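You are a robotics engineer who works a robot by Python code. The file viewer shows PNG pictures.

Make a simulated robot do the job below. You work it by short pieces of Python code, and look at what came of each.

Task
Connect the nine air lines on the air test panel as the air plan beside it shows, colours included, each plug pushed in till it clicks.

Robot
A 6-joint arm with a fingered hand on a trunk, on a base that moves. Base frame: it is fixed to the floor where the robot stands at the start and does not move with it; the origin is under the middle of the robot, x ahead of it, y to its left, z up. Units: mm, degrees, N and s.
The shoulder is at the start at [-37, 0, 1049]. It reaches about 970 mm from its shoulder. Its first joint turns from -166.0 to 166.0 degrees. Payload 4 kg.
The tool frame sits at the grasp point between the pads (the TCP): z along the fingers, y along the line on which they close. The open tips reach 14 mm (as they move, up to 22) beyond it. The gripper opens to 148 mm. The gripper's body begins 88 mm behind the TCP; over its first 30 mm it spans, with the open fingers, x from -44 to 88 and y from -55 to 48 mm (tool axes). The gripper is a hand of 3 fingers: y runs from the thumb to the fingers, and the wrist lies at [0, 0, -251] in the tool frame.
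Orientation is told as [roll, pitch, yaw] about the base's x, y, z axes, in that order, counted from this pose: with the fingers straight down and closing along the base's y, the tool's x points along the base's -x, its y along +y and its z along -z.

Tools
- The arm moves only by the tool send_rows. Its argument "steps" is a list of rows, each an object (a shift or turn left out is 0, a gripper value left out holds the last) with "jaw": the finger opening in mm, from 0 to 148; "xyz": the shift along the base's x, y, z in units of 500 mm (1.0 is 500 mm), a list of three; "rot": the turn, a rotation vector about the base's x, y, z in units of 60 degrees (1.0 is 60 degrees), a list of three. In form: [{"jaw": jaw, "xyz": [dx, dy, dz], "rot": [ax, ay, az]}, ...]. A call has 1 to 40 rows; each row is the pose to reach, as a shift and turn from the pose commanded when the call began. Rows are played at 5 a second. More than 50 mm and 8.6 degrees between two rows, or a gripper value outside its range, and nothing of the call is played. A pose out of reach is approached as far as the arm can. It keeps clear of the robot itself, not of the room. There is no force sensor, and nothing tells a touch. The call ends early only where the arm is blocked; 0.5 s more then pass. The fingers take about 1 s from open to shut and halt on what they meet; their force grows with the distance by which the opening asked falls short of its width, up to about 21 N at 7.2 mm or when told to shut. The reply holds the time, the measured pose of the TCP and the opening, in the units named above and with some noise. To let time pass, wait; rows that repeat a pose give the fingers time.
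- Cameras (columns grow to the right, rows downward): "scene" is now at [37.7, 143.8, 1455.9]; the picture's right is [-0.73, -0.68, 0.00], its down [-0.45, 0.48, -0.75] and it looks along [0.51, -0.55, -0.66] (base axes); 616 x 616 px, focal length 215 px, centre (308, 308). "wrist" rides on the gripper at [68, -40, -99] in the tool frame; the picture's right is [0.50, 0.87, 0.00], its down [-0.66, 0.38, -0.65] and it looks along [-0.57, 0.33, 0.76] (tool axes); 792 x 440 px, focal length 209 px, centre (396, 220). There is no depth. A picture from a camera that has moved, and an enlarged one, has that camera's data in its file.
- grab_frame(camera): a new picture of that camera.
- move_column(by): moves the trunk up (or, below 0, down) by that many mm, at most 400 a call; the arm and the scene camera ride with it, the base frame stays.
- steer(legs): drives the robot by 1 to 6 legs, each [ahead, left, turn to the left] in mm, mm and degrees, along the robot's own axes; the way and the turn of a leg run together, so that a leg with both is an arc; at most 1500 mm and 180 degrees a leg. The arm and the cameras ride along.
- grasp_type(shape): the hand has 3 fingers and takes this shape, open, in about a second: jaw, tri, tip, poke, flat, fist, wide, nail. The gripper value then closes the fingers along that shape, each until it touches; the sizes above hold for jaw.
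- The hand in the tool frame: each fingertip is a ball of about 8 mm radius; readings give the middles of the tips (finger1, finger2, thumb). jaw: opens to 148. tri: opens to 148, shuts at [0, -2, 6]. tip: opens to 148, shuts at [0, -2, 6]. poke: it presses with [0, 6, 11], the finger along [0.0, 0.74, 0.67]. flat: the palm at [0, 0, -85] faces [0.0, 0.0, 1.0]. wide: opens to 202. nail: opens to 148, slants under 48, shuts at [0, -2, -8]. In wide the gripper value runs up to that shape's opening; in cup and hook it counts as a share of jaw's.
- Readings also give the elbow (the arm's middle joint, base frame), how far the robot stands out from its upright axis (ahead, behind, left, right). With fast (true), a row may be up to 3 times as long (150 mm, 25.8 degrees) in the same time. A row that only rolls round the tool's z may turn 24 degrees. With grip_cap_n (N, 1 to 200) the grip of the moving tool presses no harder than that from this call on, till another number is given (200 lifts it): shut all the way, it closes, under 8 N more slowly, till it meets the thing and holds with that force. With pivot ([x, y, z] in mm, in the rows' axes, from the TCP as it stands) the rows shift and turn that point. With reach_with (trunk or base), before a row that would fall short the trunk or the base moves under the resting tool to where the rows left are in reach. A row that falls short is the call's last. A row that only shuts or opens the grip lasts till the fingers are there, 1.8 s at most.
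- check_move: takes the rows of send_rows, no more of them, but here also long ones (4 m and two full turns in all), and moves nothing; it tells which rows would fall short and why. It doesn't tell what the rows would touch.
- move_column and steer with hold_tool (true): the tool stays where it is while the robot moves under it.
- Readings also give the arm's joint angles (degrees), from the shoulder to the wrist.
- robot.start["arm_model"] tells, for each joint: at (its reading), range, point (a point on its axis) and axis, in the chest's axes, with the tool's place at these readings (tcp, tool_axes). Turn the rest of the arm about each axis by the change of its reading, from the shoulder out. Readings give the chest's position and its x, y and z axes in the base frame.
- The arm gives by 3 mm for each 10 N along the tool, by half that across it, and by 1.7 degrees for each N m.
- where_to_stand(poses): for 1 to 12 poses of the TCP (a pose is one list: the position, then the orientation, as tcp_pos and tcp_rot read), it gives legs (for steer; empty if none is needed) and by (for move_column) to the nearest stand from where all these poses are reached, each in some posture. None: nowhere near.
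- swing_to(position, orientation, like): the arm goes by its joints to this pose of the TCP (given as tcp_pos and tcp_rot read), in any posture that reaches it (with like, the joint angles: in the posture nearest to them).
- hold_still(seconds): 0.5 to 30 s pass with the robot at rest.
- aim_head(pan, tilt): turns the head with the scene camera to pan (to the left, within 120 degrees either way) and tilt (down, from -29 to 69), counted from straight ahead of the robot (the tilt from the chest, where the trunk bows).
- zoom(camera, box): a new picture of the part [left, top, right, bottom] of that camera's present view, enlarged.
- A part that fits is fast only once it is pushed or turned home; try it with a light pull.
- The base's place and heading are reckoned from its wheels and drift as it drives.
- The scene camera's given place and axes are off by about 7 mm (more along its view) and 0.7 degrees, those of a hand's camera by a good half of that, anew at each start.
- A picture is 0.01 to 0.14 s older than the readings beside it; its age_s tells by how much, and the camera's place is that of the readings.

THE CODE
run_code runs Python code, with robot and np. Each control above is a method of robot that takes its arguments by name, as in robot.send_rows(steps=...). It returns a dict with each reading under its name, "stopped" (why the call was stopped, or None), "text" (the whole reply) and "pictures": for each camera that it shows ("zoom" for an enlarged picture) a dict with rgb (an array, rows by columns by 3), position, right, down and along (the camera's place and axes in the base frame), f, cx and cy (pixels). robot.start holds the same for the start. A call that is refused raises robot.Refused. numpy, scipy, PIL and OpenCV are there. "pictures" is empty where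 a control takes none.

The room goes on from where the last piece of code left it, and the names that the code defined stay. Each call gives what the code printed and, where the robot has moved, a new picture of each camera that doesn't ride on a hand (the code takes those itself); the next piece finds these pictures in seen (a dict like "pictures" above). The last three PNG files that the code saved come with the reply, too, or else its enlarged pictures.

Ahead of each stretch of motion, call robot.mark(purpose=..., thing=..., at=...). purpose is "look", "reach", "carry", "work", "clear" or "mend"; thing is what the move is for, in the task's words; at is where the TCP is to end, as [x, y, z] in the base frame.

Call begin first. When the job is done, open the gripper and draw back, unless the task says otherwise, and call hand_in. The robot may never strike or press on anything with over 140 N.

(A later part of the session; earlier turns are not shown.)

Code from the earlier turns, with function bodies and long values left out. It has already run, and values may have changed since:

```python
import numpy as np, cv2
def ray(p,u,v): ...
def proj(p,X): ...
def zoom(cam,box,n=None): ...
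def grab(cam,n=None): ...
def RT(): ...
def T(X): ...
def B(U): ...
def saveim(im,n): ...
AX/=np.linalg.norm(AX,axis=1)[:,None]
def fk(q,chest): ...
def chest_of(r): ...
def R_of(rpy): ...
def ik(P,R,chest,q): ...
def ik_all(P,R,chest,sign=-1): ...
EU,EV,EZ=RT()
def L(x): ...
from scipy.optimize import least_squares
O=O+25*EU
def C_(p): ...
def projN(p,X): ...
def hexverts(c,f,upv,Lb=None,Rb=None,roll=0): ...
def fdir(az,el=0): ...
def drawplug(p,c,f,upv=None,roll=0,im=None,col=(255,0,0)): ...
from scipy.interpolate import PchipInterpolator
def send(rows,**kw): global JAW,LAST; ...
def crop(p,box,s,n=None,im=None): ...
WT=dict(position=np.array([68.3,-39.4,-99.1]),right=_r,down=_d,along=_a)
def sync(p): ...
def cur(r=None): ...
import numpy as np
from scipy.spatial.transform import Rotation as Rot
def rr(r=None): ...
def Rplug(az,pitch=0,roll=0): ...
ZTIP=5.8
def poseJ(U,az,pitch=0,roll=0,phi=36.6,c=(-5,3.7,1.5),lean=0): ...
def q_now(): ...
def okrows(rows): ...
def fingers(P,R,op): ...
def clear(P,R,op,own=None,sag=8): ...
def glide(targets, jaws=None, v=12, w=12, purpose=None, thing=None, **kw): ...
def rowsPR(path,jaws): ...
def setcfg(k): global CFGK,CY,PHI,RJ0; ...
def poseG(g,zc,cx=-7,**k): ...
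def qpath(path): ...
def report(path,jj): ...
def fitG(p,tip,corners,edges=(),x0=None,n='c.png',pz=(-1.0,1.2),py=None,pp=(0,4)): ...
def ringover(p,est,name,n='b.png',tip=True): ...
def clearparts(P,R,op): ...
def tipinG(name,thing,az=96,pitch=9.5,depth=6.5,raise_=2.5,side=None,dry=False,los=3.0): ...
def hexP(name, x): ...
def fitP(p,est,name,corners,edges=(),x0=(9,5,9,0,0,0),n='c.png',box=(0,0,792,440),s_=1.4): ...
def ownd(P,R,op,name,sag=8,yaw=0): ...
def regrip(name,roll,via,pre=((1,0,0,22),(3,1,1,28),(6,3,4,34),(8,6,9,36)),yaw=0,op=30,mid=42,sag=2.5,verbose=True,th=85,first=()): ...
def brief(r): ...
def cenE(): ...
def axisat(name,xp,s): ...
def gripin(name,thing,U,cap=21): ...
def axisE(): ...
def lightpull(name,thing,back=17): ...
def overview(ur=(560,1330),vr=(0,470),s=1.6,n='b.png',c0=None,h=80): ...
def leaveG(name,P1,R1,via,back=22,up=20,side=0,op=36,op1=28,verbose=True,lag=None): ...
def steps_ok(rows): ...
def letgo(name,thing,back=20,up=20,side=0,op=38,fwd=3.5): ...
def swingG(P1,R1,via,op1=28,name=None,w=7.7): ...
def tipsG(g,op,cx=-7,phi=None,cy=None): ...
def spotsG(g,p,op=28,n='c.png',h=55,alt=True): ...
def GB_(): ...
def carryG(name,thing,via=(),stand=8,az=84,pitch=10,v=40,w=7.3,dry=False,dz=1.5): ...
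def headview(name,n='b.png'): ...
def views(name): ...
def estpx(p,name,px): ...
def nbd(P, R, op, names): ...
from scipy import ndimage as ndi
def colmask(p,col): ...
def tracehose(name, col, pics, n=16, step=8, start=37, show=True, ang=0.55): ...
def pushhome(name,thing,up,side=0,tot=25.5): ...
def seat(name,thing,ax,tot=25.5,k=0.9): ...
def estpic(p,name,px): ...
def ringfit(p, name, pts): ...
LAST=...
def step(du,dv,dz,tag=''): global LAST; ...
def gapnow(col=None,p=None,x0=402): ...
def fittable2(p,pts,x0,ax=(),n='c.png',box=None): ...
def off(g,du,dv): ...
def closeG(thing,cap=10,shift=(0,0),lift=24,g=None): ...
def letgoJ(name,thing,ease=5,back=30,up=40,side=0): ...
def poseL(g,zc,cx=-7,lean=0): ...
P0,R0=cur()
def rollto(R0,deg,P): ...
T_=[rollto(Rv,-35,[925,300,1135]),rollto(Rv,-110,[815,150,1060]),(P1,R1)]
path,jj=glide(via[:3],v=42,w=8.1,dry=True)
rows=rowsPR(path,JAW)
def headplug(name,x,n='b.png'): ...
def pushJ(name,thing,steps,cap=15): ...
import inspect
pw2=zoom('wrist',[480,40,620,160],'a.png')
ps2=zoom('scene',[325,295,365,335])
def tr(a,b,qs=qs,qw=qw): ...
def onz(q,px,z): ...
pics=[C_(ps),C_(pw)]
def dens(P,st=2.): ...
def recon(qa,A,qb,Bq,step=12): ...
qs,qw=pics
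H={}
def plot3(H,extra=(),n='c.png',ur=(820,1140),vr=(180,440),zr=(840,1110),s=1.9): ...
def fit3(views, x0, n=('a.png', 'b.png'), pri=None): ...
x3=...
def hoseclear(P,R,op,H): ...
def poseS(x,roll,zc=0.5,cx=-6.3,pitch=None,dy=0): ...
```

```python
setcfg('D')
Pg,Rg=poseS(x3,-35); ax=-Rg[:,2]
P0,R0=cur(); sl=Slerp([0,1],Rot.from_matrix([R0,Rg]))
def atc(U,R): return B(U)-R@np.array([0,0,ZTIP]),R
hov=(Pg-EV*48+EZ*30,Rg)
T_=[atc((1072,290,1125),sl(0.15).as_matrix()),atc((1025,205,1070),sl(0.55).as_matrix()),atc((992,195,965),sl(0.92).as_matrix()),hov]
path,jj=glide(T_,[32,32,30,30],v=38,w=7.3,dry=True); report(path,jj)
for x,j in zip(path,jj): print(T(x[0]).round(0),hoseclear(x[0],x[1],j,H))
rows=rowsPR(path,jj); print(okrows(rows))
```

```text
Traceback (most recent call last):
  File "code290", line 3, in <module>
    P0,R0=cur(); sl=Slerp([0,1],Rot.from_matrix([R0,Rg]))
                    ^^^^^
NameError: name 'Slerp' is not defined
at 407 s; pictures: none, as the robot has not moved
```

```python
from scipy.spatial.transform import Slerp
P0,R0=cur(); sl=Slerp([0,1],Rot.from_matrix([R0,Rg]))
def atc(U,R): return B(U)-R@np.array([0,0,ZTIP]),R
hov=(Pg-EV*48+EZ*30,Rg)
T_=[atc((1072,290,1125),sl(0.15).as_matrix()),atc((1025,205,1070),sl(0.55).as_matrix()),atc((992,195,965),sl(0.92).as_matrix()),hov]
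path,jj=glide(T_,[32,32,30,30],v=38,w=7.3,dry=True); report(path,jj)
for x,j in zip(path,jj): print(T(x[0]).round(0),hoseclear(x[0],x[1],j,H))
rows=rowsPR(path,jj); print(okrows(rows))
```

```text
12 rows {'panel': 53.5, 'cam': 171.5, 'seated': 51.8, 'table': 27.3} q [  22.    5.   76. -157.    6. -130.] [ 39.  34. 141.   9.  56.  28.] end [  22.   34.  133. -157.   32.   28.]
[1091.  354. 1124.] {'Y3': (49, 146, 157), 'B3': (137, 188, 229), 'B4': (139, 201, 224), 'Y4': (133, 180, 230)}
[1082.  318. 1130.] {'Y3': (68, 163, 180), 'B3': (130, 188, 232), 'B4': (128, 199, 226), 'Y4': (127, 184, 237)}
[1069.  283. 1130.] {'Y3': (90, 178, 202), 'B3': (121, 188, 232), 'B4': (119, 197, 226), 'Y4': (119, 187, 242)}
[1055.  249. 1120.] {'Y3': (105, 189, 216), 'B3': (106, 182, 227), 'B4': (109, 190, 222), 'Y4': (112, 186, 243)}
[1040.  221. 1100.] {'Y3': (116, 198, 225), 'B3': (93, 174, 218), 'B4': (90, 179, 214), 'Y4': (106, 181, 239)}
[1023.  202. 1073.] {'Y3': (119, 199, 225), 'B3': (75, 160, 203), 'B4': (70, 163, 200), 'Y4': (95, 171, 226)}
[1007.  196. 1040.] {'Y3': (108, 192, 211), 'B3': (56, 140, 181), 'B4': (51, 140, 179), 'Y4': (73, 155, 202)}
[ 996.  193. 1004.] {'Y3': (99, 182, 197), 'B3': (49, 122, 162), 'B4': (49, 118, 161), 'Y4': (57, 140, 180)}
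[991. 192. 966.] {'Y3': (89, 166, 183), 'B3': (46, 104, 147), 'B4': (48, 98, 149), 'Y4': (50, 120, 162)}
[988. 208. 933.] {'Y3': (71, 141, 157), 'B3': (35, 77, 123), 'B4': (31, 72, 129), 'Y4': (32, 89, 135)}
[988. 229. 912.] {'Y3': (52, 117, 132), 'B3': (21, 53, 100), 'B4': (15, 50, 104), 'Y4': (14, 61, 109)}
[989. 239. 903.] {'Y3': (43, 105, 120), 'B3': (14, 43, 90), 'B4': (8, 41, 94), 'Y4': (7, 48, 98)}
True
at 407 s; pictures: scene
```

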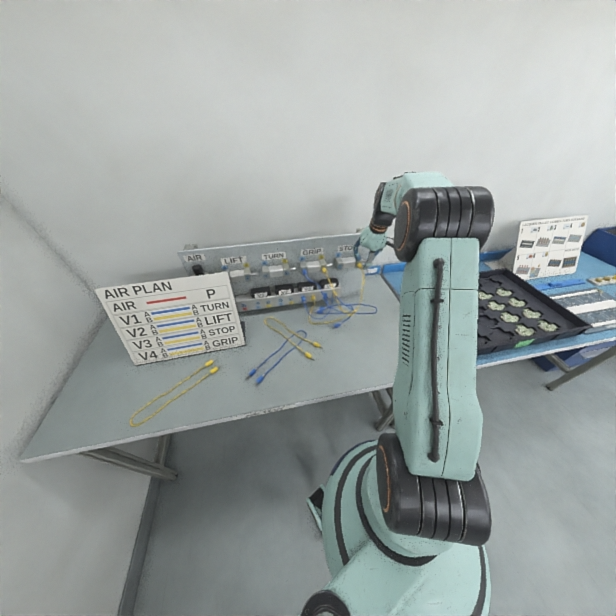

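```python
print(qpath(path).round(0))
print(robot.start['arm_model'])
```

```text
[[  39.   30.   76.    9.   56. -126.]
 [  39.   23.   87.    9.   50. -128.]
 [  38.   16.   98.    8.   44. -129.]
 [  37.   11.  109.    6.   36. -130.]
 [  35.    6.  119.    3.   26. -130.]
 [  32.    5.  128.   -7.   14. -121.]
 [  28.    7.  134.  -73.    6.  -56.]
 [  25.   12.  139. -142.   14.   13.]
 [  23.   19.  141. -154.   24.   25.]
 [  22.   27.  139. -157.   30.   28.]
 [  22.   32.  135. -157.   32.   28.]
 [  22.   34.  133. -157.   32.   28.]]
{'at': [81.53, -6.18, 0.0, 89.55, 10.21, 95.02, -170.5], 'range': [[-164.0, 164.0], [-84.0, 118.0], [0.0, 0.0], [2.0, 147.0], [-164.0, 164.0], [-115.0, 115.0], [-172.0, 172.0]], 'point': [[30.0, 0.0, -167.5], [30.0, 0.0, 0.0], [28.2, 12.0, 111.7], [29.6, 2.5, 376.3], [45.2, -101.8, 426.9], [79.5, -332.7, 454.0], [92.0, -332.7, 385.1]], 'axis': [[0.0, 0.0, -1.0], [0.9891, 0.1472, 0.0], [0.0, 0.0, 0.0], [0.9891, 0.1472, 0.0], [0.1462, -0.9825, 0.1155], [0.9704, 0.1651, 0.1761], [0.1786, -0.0001, -0.9839]], 'slides': [False, False, False, False, False, False, False], 'tcp': [124.3, -332.7, 207.4], 'tool_axes': [[-0.9839, -0.0002, -0.1786], [-0.0001, 1.0, -0.0001], [0.1786, -0.0001, -0.9839]]}
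at 407 s; pictures: none, as the robot has not moved
```

```python
via=[(1072,290,1128),(1025,200,1070),(992,192,965)]
path,rows=swingG(hov[0],hov[1],via,op1=30)
for x in path: print(T(x[0]).round(0),x[2].round(0),hoseclear(x[0],x[1],31,H))
print(ik_all(Pg,Rg,chest_of(LAST),-1).round(0))
```

```text
.....+++.....
rows 12 True q1 [  22.   34.  133.   23.  -32. -152.] {'panel': 54.1, 'cam': 174.2, 'seated': 52.1, 'table': 27.3} cam z 977.0
[1091.  353. 1123.] [  39.   29.   78.   10.   54. -127.] {'Y3': (49, 146, 156), 'B3': (136, 186, 227), 'B4': (137, 198, 221), 'Y4': (132, 179, 228)}
[1081.  318. 1127.] [  40.   21.   91.   12.   45. -130.] {'Y3': (67, 163, 178), 'B3': (127, 184, 226), 'B4': (125, 194, 219), 'Y4': (126, 182, 233)}
[1069.  283. 1127.] [  39.   14.  103.   14.   36. -133.] {'Y3': (88, 180, 199), 'B3': (120, 184, 224), 'B4': (115, 191, 218), 'Y4': (119, 186, 238)}
[1056.  250. 1117.] [  39.    9.  113.   15.   28. -135.] {'Y3': (103, 192, 213), 'B3': (107, 182, 220), 'B4': (104, 186, 215), 'Y4': (113, 187, 239)}
[1042.  221. 1098.] [  37.    6.  122.   16.   21. -138.] {'Y3': (115, 199, 224), 'B3': (95, 176, 214), 'B4': (91, 179, 210), 'Y4': (107, 185, 238)}
[1026.  201. 1072.] [  35.    5.  130.   17.   12. -140.] {'Y3': (118, 199, 225), 'B3': (77, 165, 203), 'B4': (72, 166, 200), 'Y4': (97, 177, 225)}
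[1010.  195. 1039.] [  32.    7.  134.   18.    3. -142.] {'Y3': (107, 189, 211), 'B3': (56, 143, 182), 'B4': (52, 142, 181), 'Y4': (75, 158, 203)}
[1001.  193. 1014.] [  30.   11.  136.   18.   -3. -143.] {'Y3': (100, 179, 200), 'B3': (49, 127, 168), 'B4': (47, 123, 168), 'Y4': (60, 144, 187)}
[993. 191. 977.] [  27.   16.  138.   19.  -11. -145.] {'Y3': (90, 162, 185), 'B3': (46, 104, 150), 'B4': (49, 98, 152), 'Y4': (51, 123, 166)}
[990. 202. 941.] [  25.   23.  138.   20.  -21. -148.] {'Y3': (75, 141, 163), 'B3': (39, 79, 129), 'B4': (37, 73, 135), 'Y4': (38, 93, 142)}
[988. 228. 913.] [  22.   31.  134.   22.  -29. -151.] {'Y3': (52, 116, 132), 'B3': (21, 52, 101), 'B4': (16, 48, 105), 'Y4': (15, 61, 111)}
[989. 239. 903.] [  22.   34.  133.   23.  -32. -152.] {'Y3': (42, 105, 120), 'B3': (14, 43, 90), 'B4': (8, 41, 94), 'Y4': (7, 48, 98)}
[  21.   41.  123.   25.  -29. -154.]
at 407 s; pictures: scene
```

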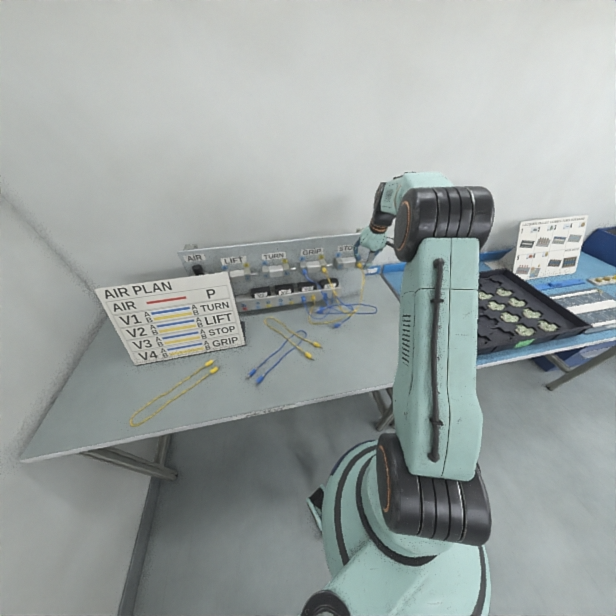

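```python
robot.mark(purpose='reach',thing='blue plug for STOP A',at=L(hov[0]))
send(rows); print(rr())
W=grab('wrist','c.png'); c=proj(C_(W),B(x3[:3])); print(c)
p=zoom('wrist',[c[0]-72,c[1]-40,c[0]+72,c[1]+40]); sync(p); q=C_(p)
Rp=Rplug(x3[3],x3[4]); crop(p,(200,0,600,440),2.2,'a.png',im=drawplug(q,B(x3[:3]),Rp[:,0],Rp[:,2]))
ps3=zoom('scene',[325,295,365,335]); crop(ps3,(0,300,400,616),2.2,'b.png')
```

```text
stop None t 410.3 cen [992.2 243.2 899.4] op 30.6 q [22, 34, 0, 132, 23, -32, -152]
('r', array([23.7, 23.9, 24.4]), 'z', array([6.4, 6.6, 5.8]), 'op', 30.6)
[389.1 191.1]
at 410 s; pictures: scene, c.png, a.png, b.png
```

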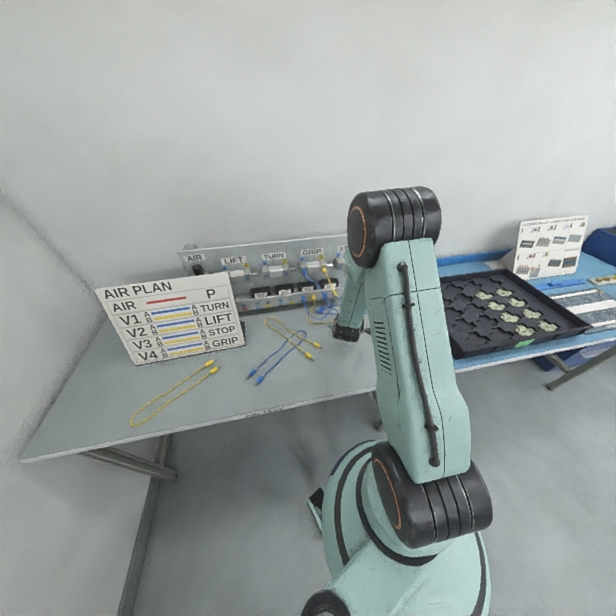

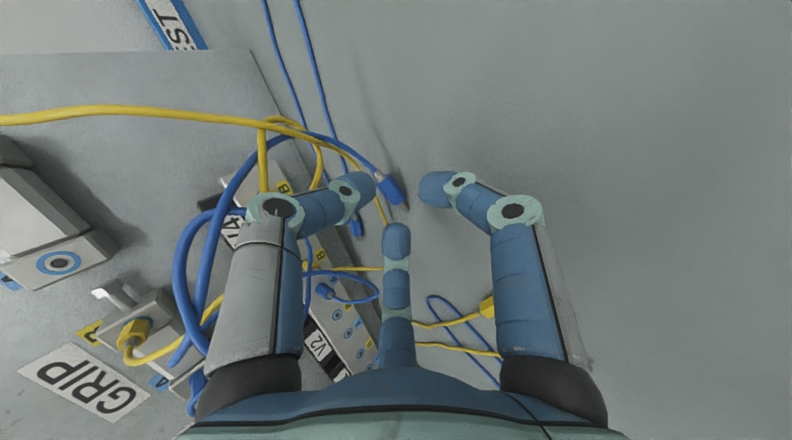

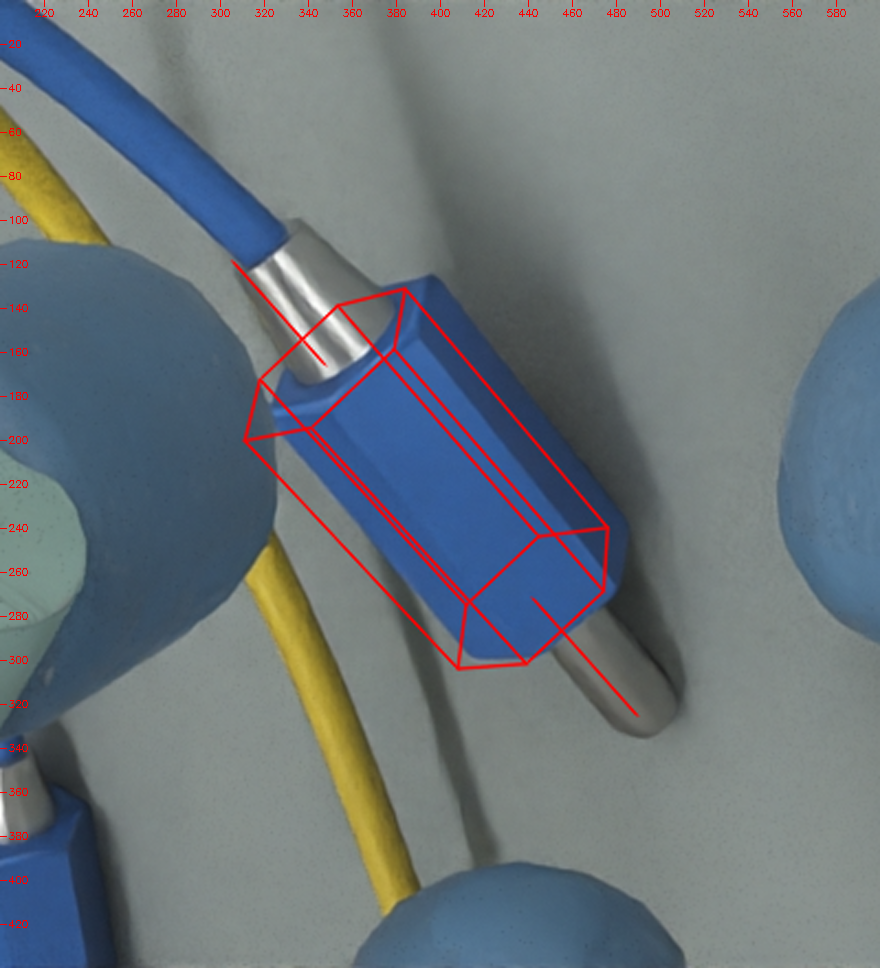

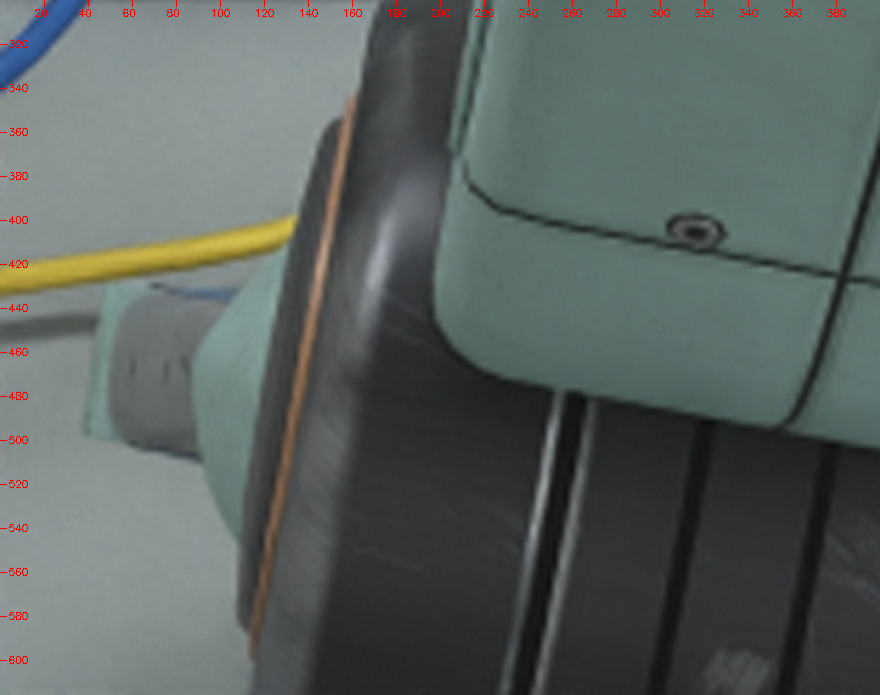

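```python
x3=fit3([(q,[(397,125),(382,152),(323,187),(414,299),(480,268),(486,238)],[((493,322),25),((321,113),-21.5)]),(C_(ps2),[(141,465),(222,423),(243,466),(165,509)],[((116,508),25),((265,432),-21.5)]),(C_(pw2),[(292,172),(348,214),(369,179),(340,140)],[])],x3[:5])
for roll,dy,zc in ((-35,0,0.5),(-32,0,1),(-30,0,0.5),(-30,-2,0.5)):
  for op in (26,):
    P,R=poseS(x3,roll,zc=zc,dy=dy); F=fingers(P,R,13.5); F2=fingers(P,R,op)
    print(roll,dy,'tips z',F[:,0,2].round(1),F2[:,0,2].round(1),'table',clear(P,R,op)['table'],hoseclear(P,R,op,H))
print(F2[:,0,:3].round(1))
```

```text
plug [985.8 287.2 862.4 188.4 -19.2   4.9] res 2.8
-35 0 tips z [858.3 867.7 874.5] [854.7 868.1 877.7] table -3.6 {'Y3': (4, 57, 66), 'B3': (2, 15, 51), 'B4': (-8, -6, 50), 'Y4': (-13, -4, 52)}
-32 0 tips z [859.2 867.6 874.5] [855.9 867.8 877.6] table -2.4 {'Y3': (4, 56, 64), 'B3': (2, 11, 46), 'B4': (-11, -9, 45), 'Y4': (-12, -7, 48)}
-30 0 tips z [859.1 866.8 873.8] [856.  867.  876.9] table -2.3 {'Y3': (3, 55, 62), 'B3': (2, 9, 43), 'B4': (-11, -11, 42), 'Y4': (-13, -8, 45)}
-30 -2 tips z [860.1 867.8 874.8] [856.9 867.9 877.8] table -1.4 {'Y3': (2, 55, 61), 'B3': (0, 8, 41), 'B4': (-12, -12, 40), 'Y4': (-11, -9, 44)}
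[[ 993.7  274.8  856.9]
 [ 970.5  300.6  867.9]
 [1005.5  302.1  877.8]]
at 410 s; pictures: a.png, b.png
```

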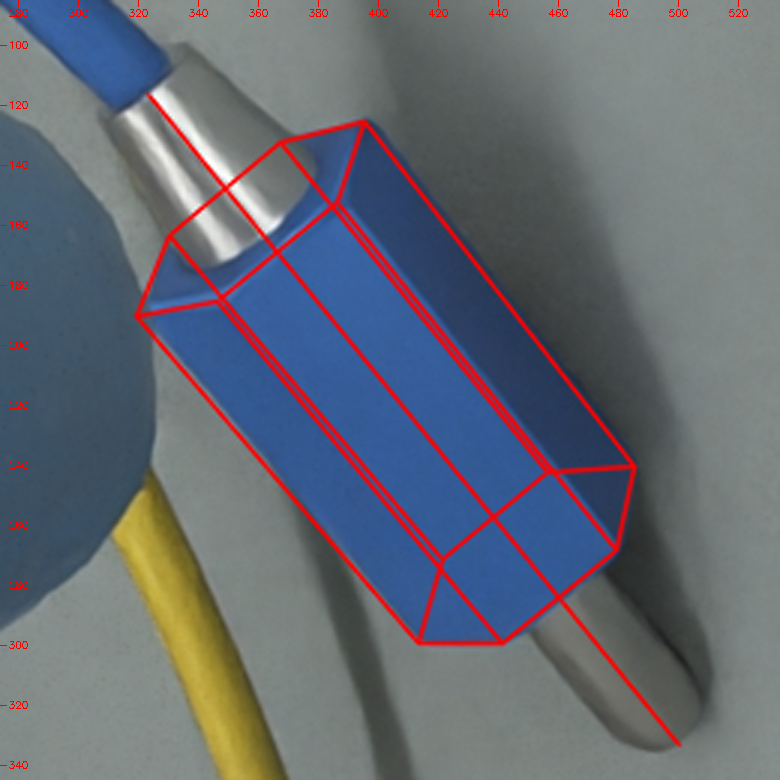

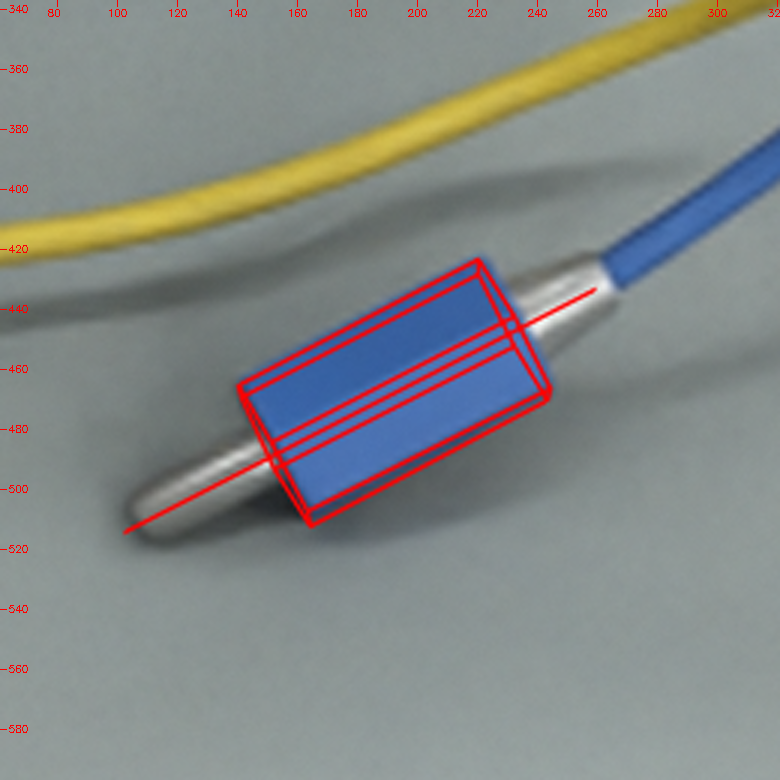

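```python
best=[]
for roll in range(-60,-19,5):
    for dp in (-25,-20,-15,-10,-5,0,5,10):
        for da in (-10,0,10):
            xx=x3.copy(); xx[3]+=da
            P,R=poseS(xx,roll,zc=0.5,pitch=x3[4]+dp); F=fingers(P,R,24); lift=max(0,858.7-F[:,0,2].min()); hc=hoseclear(P+EZ*lift,R,24,H)
            best.append((min(min(hc[k]) for k in ('Y4','B3','Y3')),min(hc['B4']),roll,dp,da,round(lift,1)))
best.sort(reverse=True)
for b in best[:25]: print(b)
P,R=poseS(x3,-32); F=fingers(P,R,24)
plot3(H,[f[:,:3] for f in F]+[[(962,284,853),(1005,289,873)]],ur=(900,1100),vr=(200,350),zr=(840,1040),s=3)
```

```text
(5, 9, -60, -25, -10, np.float64(3.4))
(5, 8, -50, -25, -10, np.float64(2.2))
(5, 8, -55, -25, -10, np.float64(2.8))
(4, 22, -60, 10, -10, np.float64(9.3))
(4, 9, -45, -25, -10, np.float64(1.5))
(4, 7, -45, -25, 0, np.float64(1.5))
(4, 6, -20, -25, 10, 0)
(3, 7, -50, -25, 0, np.float64(2.2))
(3, 6, -25, -25, 10, 0)
(2, 17, -60, 5, -10, np.float64(8.7))
(2, 9, -35, -25, -10, 0)
(2, 9, -40, -25, -10, np.float64(0.7))
(2, 8, -40, -25, 0, np.float64(0.7))
(2, 7, -25, -25, 0, 0)
(2, 7, -55, -25, 0, np.float64(2.8))
(2, 5, -45, -20, -10, np.float64(2.4))
(2, 5, -45, -25, 10, np.float64(1.5))
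(1, 8, -35, -25, 0, 0)
(1, 7, -20, -25, 0, 0)
(1, 7, -30, -25, 0, 0)
(1, 7, -60, -20, -10, np.float64(4.5))
(1, 7, -60, -25, 0, np.float64(3.4))
(1, 6, -30, -25, 10, 0)
(1, 5, -50, -25, 10, np.float64(2.2))
(1, 0, -20, -20, 10, 0)
at 410 s; pictures: c.png
```

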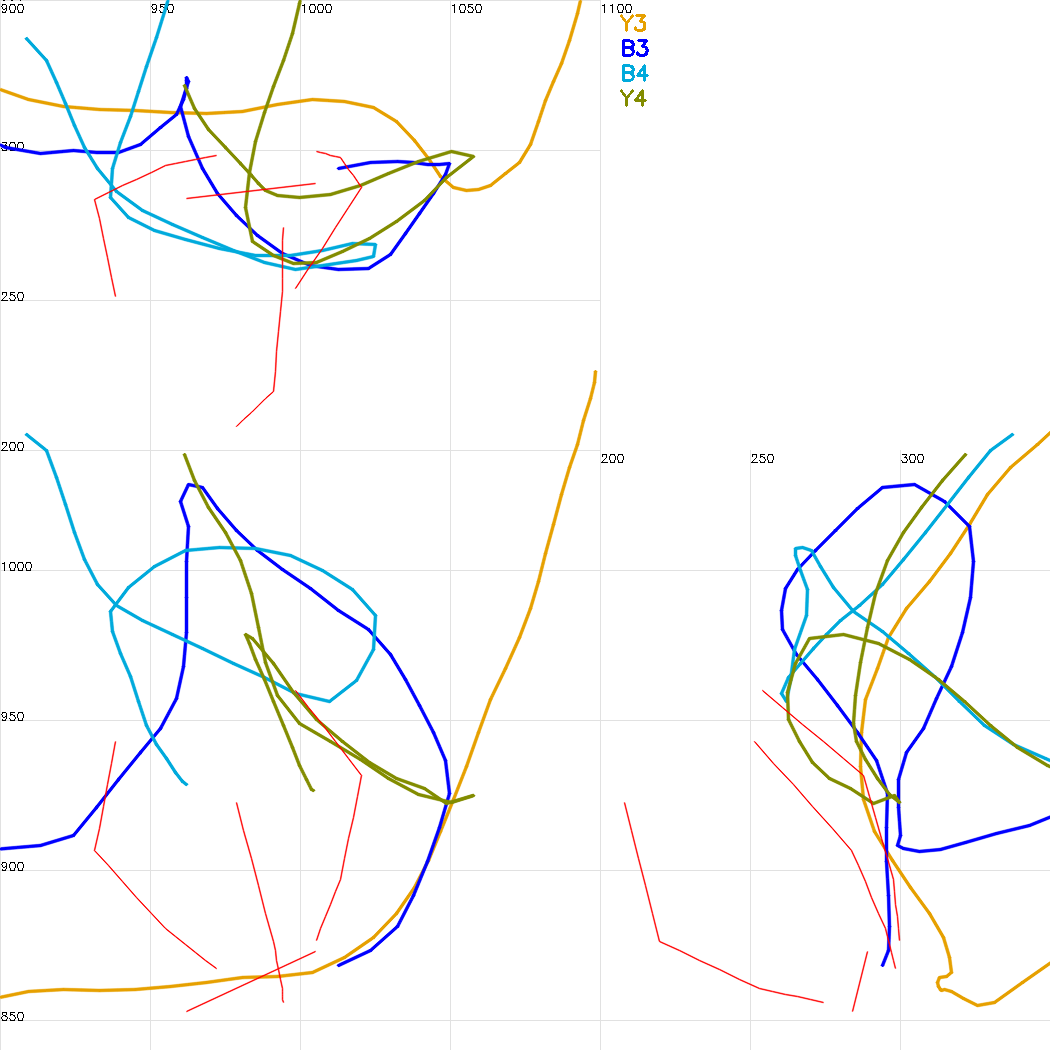

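```python
ROLL=-31
Pg,Rg=poseS(x3,ROLL,zc=1,pitch=x3[4]-5,dy=-3); ax=-Rg[:,2]
T_=[(Pg+ax*24-EV*12,Rg),(Pg+ax*15,Rg)]
path,jj=glide(T_,[29,28],v=14,w=7,dry=True); report(path,jj)
for x,j in zip(path,jj): print(fingers(x[0],x[1],j)[:,0,:3].round(0).tolist(),hoseclear(x[0],x[1],j,H))
robot.mark(purpose='reach',thing='blue plug for STOP A',at=L(Pg))
send(rowsPR(path,jj)); print(rr())
W=grab('wrist','c.png'); c=proj(C_(W),B(x3[:3])); print(c)
p=zoom('wrist',[c[0]-72,c[1]-40,c[0]+72,c[1]+40]); sync(p); q=C_(p)
Rp=Rplug(x3[3],x3[4]); crop(p,(200,0,600,440),2.2,'a.png',im=drawplug(q,B(x3[:3]),Rp[:,0],Rp[:,2],roll=x3[5]))
```

```text
5 rows {'panel': 121.2, 'cam': 212.1, 'seated': 91.5, 'table': 11.0} q [  19.   34.  122.   26.  -30. -166.] [  21.   38.  131.   37.  -25. -156.] end [  20.   38.  122.   37.  -25. -166.]
[[994.0, 231.0, 884.0], [968.0, 258.0, 896.0], [1006.0, 259.0, 909.0]] {'Y3': (38, 100, 113), 'B3': (9, 36, 82), 'B4': (2, 34, 85), 'Y4': (1, 41, 91)}
[[990.0, 241.0, 879.0], [964.0, 269.0, 890.0], [1001.0, 270.0, 904.0]] {'Y3': (35, 93, 101), 'B3': (10, 27, 68), 'B4': (-8, 25, 72), 'Y4': (-9, 29, 76)}
[[987.0, 253.0, 874.0], [961.0, 280.0, 885.0], [997.0, 281.0, 899.0]] {'Y3': (29, 86, 90), 'B3': (13, 22, 56), 'B4': (-11, 14, 59), 'Y4': (-10, 19, 63)}
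[[988.0, 262.0, 871.0], [963.0, 289.0, 881.0], [999.0, 290.0, 895.0]] {'Y3': (19, 78, 80), 'B3': (9, 18, 48), 'B4': (-9, 4, 50), 'Y4': (-11, 9, 54)}
[[990.0, 266.0, 869.0], [965.0, 293.0, 880.0], [1000.0, 294.0, 893.0]] {'Y3': (15, 74, 76), 'B3': (6, 16, 44), 'B4': (-11, 0, 46), 'Y4': (-12, 5, 51)}
stop None t 411.8 cen [983.  283.7 880. ] op 28.2 q [20, 38, 0, 122, 37, -26, -166]
('r', array([21.8, 23.4, 22.4]), 'z', array([5.8, 5.9, 5.7]), 'op', 28.2)
[408.4 191.6]
at 412 s; pictures: scene, c.png, a.png
```

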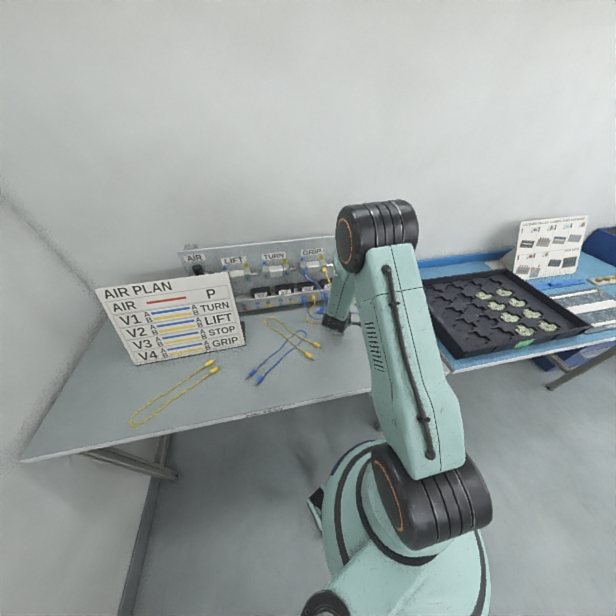

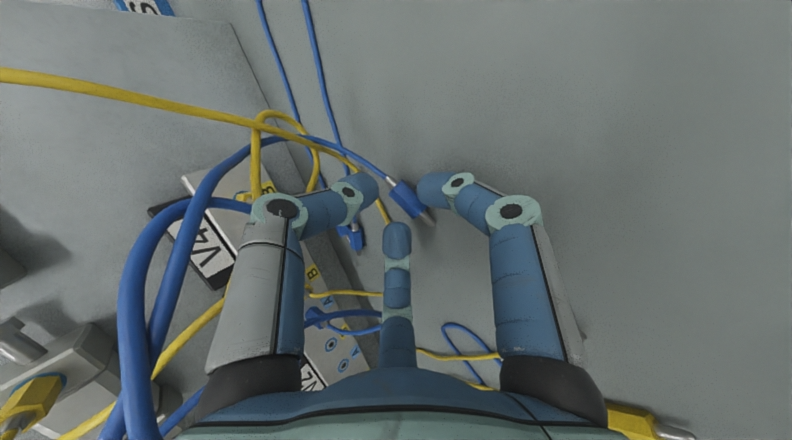

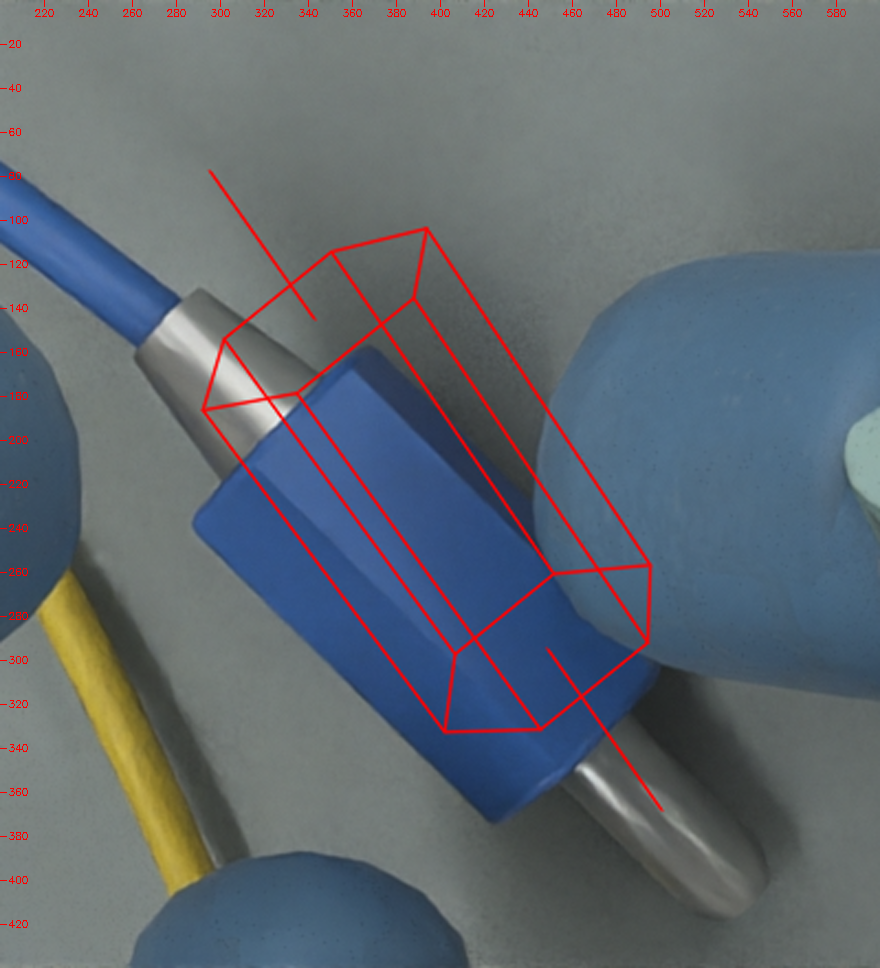

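```python
def nosez(x): return x[2]+24.5*np.sin(np.radians(x[4]))
print(nosez(x3))
for wz in (3,0.05):
    xn=fit3([(q,[(287,238),(311,207),(360,168),(370,157),(499,303),(425,374)],[((529,397),25),((276,146),-22)])],x3[:5],pri=lambda x:[wz*(nosez(x)-854.3)]); print(nosez(xn))
    if wz==3: x4=xn
```

```text
854.2952405157154
plug [978.3 292.8 858.4 212.6  -9.6   1. ] res 0.6
854.3176106704416
plug [978.6 292.1 859.1 213.1  -8.9   1. ] res 0.5
855.3383129563327
at 412 s; pictures: a.png
```

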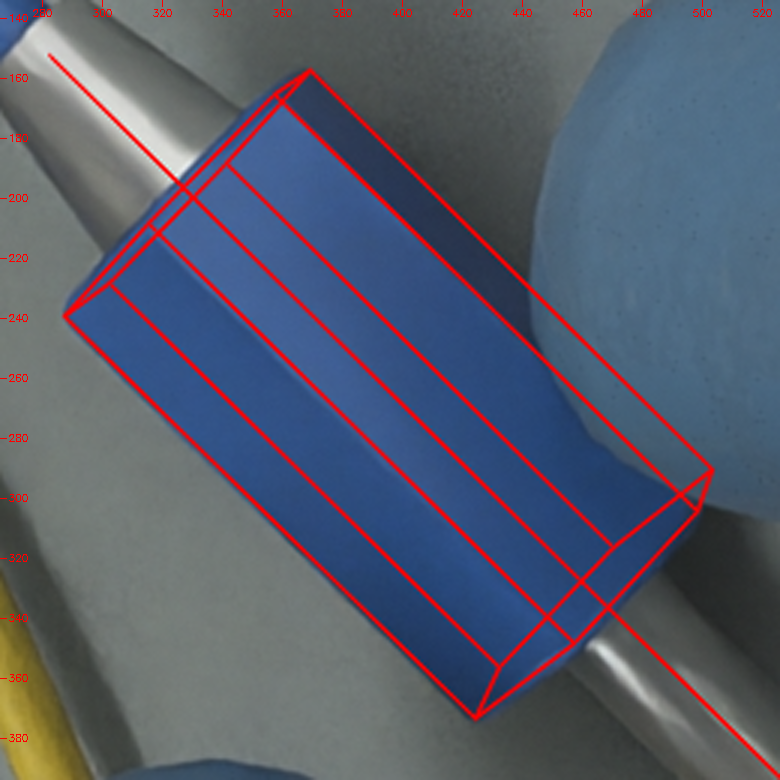

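```python
def poseT(U,az,tilt,op=20,z=859.3):
    # two fingers either side of U, thumb over the tail, hand leaning towards the nose
    f=fdir(az); s,c=np.sin(np.radians(tilt)),np.cos(np.radians(tilt))
    zz=-(EZ*c+f*s); y=f*c-EZ*s; R=np.array([np.cross(y,zz),y,zz]).T
    return B([U[0],U[1],z])-R@np.array([0,(8+op/2)/2,ZTIP]),R
ch=chest_of(LAST)
for az in (205,213,220):
    for tilt in (35,42,48):
        P,R=poseT((978,290),az,tilt); q_,ok=ik(P,R,ch,q_now())
        print(az,tilt,q_.round(0),'turn',np.degrees(Rot.from_matrix(R@cur()[1].T).magnitude()).round(0),fingers(P,R,20)[:,0,:3].round(0).tolist(),clear(P,R,20)['table'],clear(P,R,34)['table'],hoseclear(P,R,30,H))
```

```text
205 35 [  13.   46.  103.  112.  -35. -227.] turn 24.0 [[985.0, 276.0, 859.0], [971.0, 304.0, 859.0], [998.0, 299.0, 875.0]] 1.0 -1.0 {'Y3': (-7, 64, 79), 'B3': (-8, 3, 26), 'B4': (2, -16, 21), 'Y4': (1, 9, 22)}
205 42 [  10.   47.  104.  103.  -41. -216.] turn 26.0 [[985.0, 276.0, 859.0], [971.0, 304.0, 859.0], [996.0, 298.0, 877.0]] 1.0 -1.3 {'Y3': (-8, 59, 91), 'B3': (-12, 9, 38), 'B4': (5, -1, 28), 'Y4': (4, 20, 31)}
205 48 [   8.   49.  104.   98.  -47. -209.] turn 28.0 [[985.0, 276.0, 859.0], [971.0, 304.0, 859.0], [994.0, 298.0, 879.0]] 1.0 -1.6 {'Y3': (-9, 54, 100), 'B3': (-6, 6, 48), 'B4': (12, 9, 36), 'Y4': (5, 30, 39)}
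213 35 [  14.   44.  107.  102.  -31. -224.] turn 19.0 [[986.0, 277.0, 859.0], [970.0, 303.0, 859.0], [997.0, 302.0, 875.0]] 1.0 -1.0 {'Y3': (-5, 69, 71), 'B3': (-10, 7, 21), 'B4': (0, -12, 19), 'Y4': (2, 7, 20)}
213 42 [  11.   46.  108.   92.  -37. -212.] turn 20.0 [[986.0, 277.0, 859.0], [970.0, 303.0, 859.0], [995.0, 301.0, 877.0]] 1.0 -1.3 {'Y3': (-5, 64, 83), 'B3': (-3, 15, 33), 'B4': (4, 1, 26), 'Y4': (4, 18, 27)}
213 48 [   9.   48.  109.   86.  -43. -205.] turn 23.0 [[986.0, 277.0, 859.0], [970.0, 303.0, 859.0], [993.0, 300.0, 879.0]] 1.0 -1.6 {'Y3': (-5, 61, 93), 'B3': (1, 13, 44), 'B4': (11, 12, 33), 'Y4': (6, 28, 35)}
220 35 [  15.   43.  110.   92.  -27. -221.] turn 16.0 [[988.0, 278.0, 859.0], [968.0, 302.0, 859.0], [995.0, 304.0, 875.0]] 1.0 -1.0 {'Y3': (-2, 73, 64), 'B3': (-3, 10, 16), 'B4': (0, -11, 17), 'Y4': (2, 5, 19)}
220 42 [  12.   45.  112.   80.  -34. -207.] turn 17.0 [[988.0, 278.0, 859.0], [968.0, 302.0, 859.0], [993.0, 303.0, 877.0]] 1.0 -1.3 {'Y3': (-1, 69, 76), 'B3': (2, 18, 28), 'B4': (3, 1, 23), 'Y4': (5, 16, 25)}
220 48 [  10.   47.  113.   75.  -41. -200.] turn 20.0 [[988.0, 278.0, 859.0], [968.0, 302.0, 859.0], [992.0, 302.0, 879.0]] 1.0 -1.6 {'Y3': (-1, 67, 86), 'B3': (8, 20, 39), 'B4': (10, 12, 31), 'Y4': (7, 25, 32)}
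at 412 s; pictures: none, as the robot has not moved
```

```python
PT,RT_=poseT((980,289),211,45); axT=-RT_[:,2]
hovT=(PT+axT*30,RT_)
print(T(hovT[0]).round(0),T(cur()[0]).round(0))
path,rows=swingG(hovT[0],hovT[1],[(980,245,898),(968,222,905),(955,240,900)],op1=33)
for x in path: print(T(x[0]).round(0),x[2].round(0),clear(x[0],x[1],31)['table'],hoseclear(x[0],x[1],31,H))
```

```text
[964. 279. 891.] [982. 281. 884.]
Traceback (most recent call last):
  File "code111", line 4, in crosspath
    q1=ik_all(P1,R1,ch,-np.sign(q0[4])); sg=np.sign(q1[4])
  File "code10", line 34, in ik_all
    q,ok=ik(P,R,chest,[j1,30,90,j4,sign*50,0])
         ~~^^^^^^^^^^^^^^^^^^^^^^^^^^^^^^^^^^^
  File "code10", line 21, in ik
    p,Rc,pts,axs=fk(q,chest)
                 ~~^^^^^^^^^
  File "code10", line 11, in fk
    pts.append(R@PT[i]+p); axs.append(R@AX[i])
               ~^~~~~~
ValueError: matmul: Input operand 1 does not have enough dimensions (has 0, gufunc core with signature (n?,k),(k,m?)->(n?,m?) requires 1)
at 412 s; pictures: none, as the robot has not moved
```

```python
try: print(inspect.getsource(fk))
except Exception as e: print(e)
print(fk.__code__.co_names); print(AX)
am=robot.start['arm_model']; PTt=PT
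PT=np.array(am['point'],float)[[0,1,3,4,5,6]]
pp,Rr,_,_=fk(q_now(),chest_of(LAST)); print(pp,LAST['tcp_pos'],np.degrees(Rot.from_matrix(Rr@R_of(LAST['tcp_rot']).T).magnitude()))
import types
used=set()
def names(co):
    s=set(co.co_names)
    for c_ in co.co_consts:
        if isinstance(c_,types.CodeType): s|=names(c_)
    return s
for k,v in list(globals().items()):
    if isinstance(v,types.FunctionType) and v.__globals__ is globals(): used|=names(v.__code__)
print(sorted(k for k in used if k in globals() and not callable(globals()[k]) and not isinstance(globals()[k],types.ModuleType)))
```

```text
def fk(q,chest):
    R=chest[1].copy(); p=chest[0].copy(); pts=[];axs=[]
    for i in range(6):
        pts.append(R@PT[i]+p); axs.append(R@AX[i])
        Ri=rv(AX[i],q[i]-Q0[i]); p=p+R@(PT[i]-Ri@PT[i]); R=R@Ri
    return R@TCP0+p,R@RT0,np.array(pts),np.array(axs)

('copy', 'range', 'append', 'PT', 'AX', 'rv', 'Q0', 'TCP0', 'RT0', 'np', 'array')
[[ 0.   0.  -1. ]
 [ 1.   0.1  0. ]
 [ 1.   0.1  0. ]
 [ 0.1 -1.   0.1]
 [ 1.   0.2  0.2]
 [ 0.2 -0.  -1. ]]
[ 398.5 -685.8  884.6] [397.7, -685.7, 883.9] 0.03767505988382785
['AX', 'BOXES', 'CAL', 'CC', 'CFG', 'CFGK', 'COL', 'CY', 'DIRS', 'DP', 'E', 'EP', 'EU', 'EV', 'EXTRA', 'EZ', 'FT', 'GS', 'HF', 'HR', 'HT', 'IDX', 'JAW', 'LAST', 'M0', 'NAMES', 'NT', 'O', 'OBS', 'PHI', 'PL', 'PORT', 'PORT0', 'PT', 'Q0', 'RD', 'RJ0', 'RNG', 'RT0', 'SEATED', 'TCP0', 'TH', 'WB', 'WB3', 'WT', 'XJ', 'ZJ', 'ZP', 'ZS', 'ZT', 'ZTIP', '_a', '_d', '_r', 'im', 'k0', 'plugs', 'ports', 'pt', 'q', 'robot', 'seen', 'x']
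at 412 s; pictures: none, as the robot has not moved
```

```python
Pt,Rt=poseT((980,289),211,45); axT=-Rt[:,2]
hovT=(Pt+axT*30,Rt)
path,rows=swingG(hovT[0],hovT[1],[(980,245,898),(968,225,905),(957,245,900)],op1=33)
for x in path: print(T(x[0]).round(0),x[2].round(0),clear(x[0],x[1],31)['table'],hoseclear(x[0],x[1],31,H))
```

```text
....++++++...
rows 12 True q1 [  7.  44. 110. -85.  42. -30.] {'panel': 116.4, 'cam': 211.2, 'seated': 88.9, 'table': 11.6} cam z 964.0
[983. 276. 886.] [  21.   37.  123.   29.  -23. -158.] 10.9 {'Y3': (20, 74, 79), 'B3': (8, 14, 50), 'B4': (-10, 4, 52), 'Y4': (-8, 7, 57)}
[983. 267. 890.] [  24.   35.  124.   16.  -18. -144.] 14.3 {'Y3': (24, 72, 86), 'B3': (6, 11, 59), 'B4': (-8, 11, 62), 'Y4': (-9, 11, 67)}
[982. 257. 894.] [  26.   34.  124.    4.  -12. -130.] 18.9 {'Y3': (27, 74, 94), 'B3': (7, 10, 67), 'B4': (-2, 13, 70), 'Y4': (-6, 17, 76)}
[979. 242. 899.] [  26.   32.  123.   -8.   -3. -116.] 26.0 {'Y3': (36, 80, 105), 'B3': (11, 14, 75), 'B4': (3, 14, 78), 'Y4': (2, 24, 85)}
[973. 232. 903.] [  26.   31.  122.  -11.    3. -113.] 31.1 {'Y3': (46, 89, 113), 'B3': (16, 20, 80), 'B4': (7, 18, 84), 'Y4': (8, 29, 90)}
[966. 227. 904.] [  23.   31.  118.  -21.   13. -101.] 34.8 {'Y3': (54, 95, 116), 'B3': (17, 21, 76), 'B4': (5, 15, 82), 'Y4': (7, 29, 86)}
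[959. 241. 901.] [ 19.  34. 114. -33.  20. -88.] 32.5 {'Y3': (54, 97, 108), 'B3': (14, 18, 58), 'B4': (-10, 2, 62), 'Y4': (-9, 22, 69)}
[956. 251. 898.] [ 15.  36. 111. -45.  26. -74.] 30.2 {'Y3': (46, 104, 108), 'B3': (16, 23, 50), 'B4': (-11, -2, 51), 'Y4': (-3, 24, 59)}
[956. 260. 896.] [ 12.  38. 109. -57.  31. -61.] 26.5 {'Y3': (36, 111, 111), 'B3': (7, 30, 47), 'B4': (-11, -3, 46), 'Y4': (0, 29, 54)}
[958. 268. 894.] [ 10.  41. 109. -69.  36. -48.] 23.3 {'Y3': (27, 101, 114), 'B3': (0, 37, 48), 'B4': (-8, 0, 45), 'Y4': (1, 34, 52)}
[962. 276. 892.] [  8.  43. 110. -80.  40. -36.] 21.0 {'Y3': (18, 92, 115), 'B3': (-3, 43, 50), 'B4': (-4, 4, 47), 'Y4': (4, 38, 51)}
[964. 279. 891.] [  7.  44. 110. -85.  42. -30.] 20.3 {'Y3': (15, 89, 115), 'B3': (-3, 41, 52), 'B4': (-3, 6, 49), 'Y4': (4, 38, 51)}
at 412 s; pictures: scene
```

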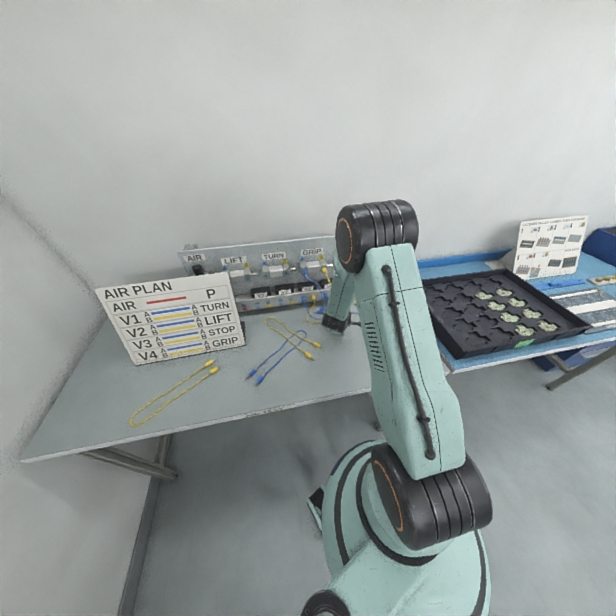

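```python
hovT=(Pt+fdir(211)*22+EZ*15,Rt)
path,rows=swingG(hovT[0],hovT[1],[(979,245,891),(966,226,889),(952,245,885)],op1=32)
for x in path: print(T(x[0]).round(0),x[2].round(0),clear(x[0],x[1],31)['table'],hoseclear(x[0],x[1],31,H))
if min(clear(x[0],x[1],32)['table'] for x in path)>5:
    robot.mark(purpose='reach',thing='blue plug for STOP A',at=L(Pt))
    send(rows); print(rr())
    W=grab('wrist','c.png'); c=proj(C_(W),B(x4[:3])); print(c)
    p=zoom('wrist',[c[0]-72,c[1]-40,c[0]+72,c[1]+40]); sync(p); q=C_(p)
    Rp=Rplug(x4[3],x4[4]); crop(p,(200,0,600,440),2.2,'a.png',im=drawplug(q,B(x4[:3]),Rp[:,0],Rp[:,2],roll=x4[5]))
```

```text
.....++++....
rows 12 True q1 [  7.  44. 110. -86.  42. -29.] {'panel': 117.3, 'cam': 210.4, 'seated': 91.2, 'table': 11.3} cam z 963.0
[983. 276. 886.] [  21.   37.  123.   29.  -23. -158.] 10.5 {'Y3': (20, 74, 80), 'B3': (9, 15, 51), 'B4': (-11, 4, 52), 'Y4': (-8, 7, 57)}
[983. 266. 888.] [  24.   36.  124.   16.  -18. -144.] 13.0 {'Y3': (24, 72, 86), 'B3': (8, 12, 60), 'B4': (-7, 11, 62), 'Y4': (-10, 11, 67)}
[982. 256. 890.] [  26.   34.  124.    3.  -12. -130.] 15.7 {'Y3': (27, 73, 94), 'B3': (10, 12, 68), 'B4': (-1, 15, 70), 'Y4': (-4, 15, 75)}
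[978. 242. 891.] [  26.   33.  122.   -9.   -3. -116.] 18.2 {'Y3': (36, 78, 103), 'B3': (17, 16, 75), 'B4': (5, 17, 78), 'Y4': (4, 18, 83)}
[971. 232. 890.] [  25.   33.  121.  -11.    3. -112.] 18.8 {'Y3': (44, 84, 110), 'B3': (23, 22, 78), 'B4': (10, 21, 82), 'Y4': (9, 21, 86)}
[962. 229. 888.] [  22.   34.  117.  -21.   13. -100.] 18.5 {'Y3': (50, 89, 110), 'B3': (26, 25, 71), 'B4': (7, 15, 76), 'Y4': (6, 19, 78)}
[953. 242. 885.] [ 18.  36. 112. -33.  20. -87.] 17.1 {'Y3': (50, 94, 103), 'B3': (25, 25, 55), 'B4': (0, 4, 59), 'Y4': (2, 16, 61)}
[951. 251. 885.] [ 15.  38. 110. -45.  26. -74.] 16.9 {'Y3': (41, 103, 105), 'B3': (16, 31, 48), 'B4': (-1, 2, 51), 'Y4': (8, 22, 53)}
[952. 260. 885.] [ 12.  40. 108. -57.  31. -60.] 15.1 {'Y3': (31, 102, 109), 'B3': (9, 38, 47), 'B4': (0, 2, 47), 'Y4': (7, 29, 50)}
[956. 268. 885.] [  9.  42. 108. -69.  36. -48.] 14.1 {'Y3': (23, 94, 113), 'B3': (4, 42, 49), 'B4': (0, 5, 47), 'Y4': (7, 35, 50)}
[961. 276. 885.] [  8.  44. 109. -81.  40. -35.] 13.9 {'Y3': (15, 87, 114), 'B3': (1, 39, 52), 'B4': (2, 9, 49), 'Y4': (7, 38, 51)}
[963. 279. 885.] [  7.  44. 110. -86.  42. -29.] 14.1 {'Y3': (11, 84, 114), 'B3': (0, 36, 53), 'B4': (2, 10, 49), 'Y4': (7, 39, 51)}
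stop None t 414.6 cen [966.5 282.  881.8] op 31.2 q [7, 44, 0, 110, -85, 42, -30]
('r', array([24.2, 22.9, 24.4]), 'z', array([6.5, 6.7, 6.5]), 'op', 31.2)
[400.6 189.8]
at 415 s; pictures: scene, c.png, a.png
```

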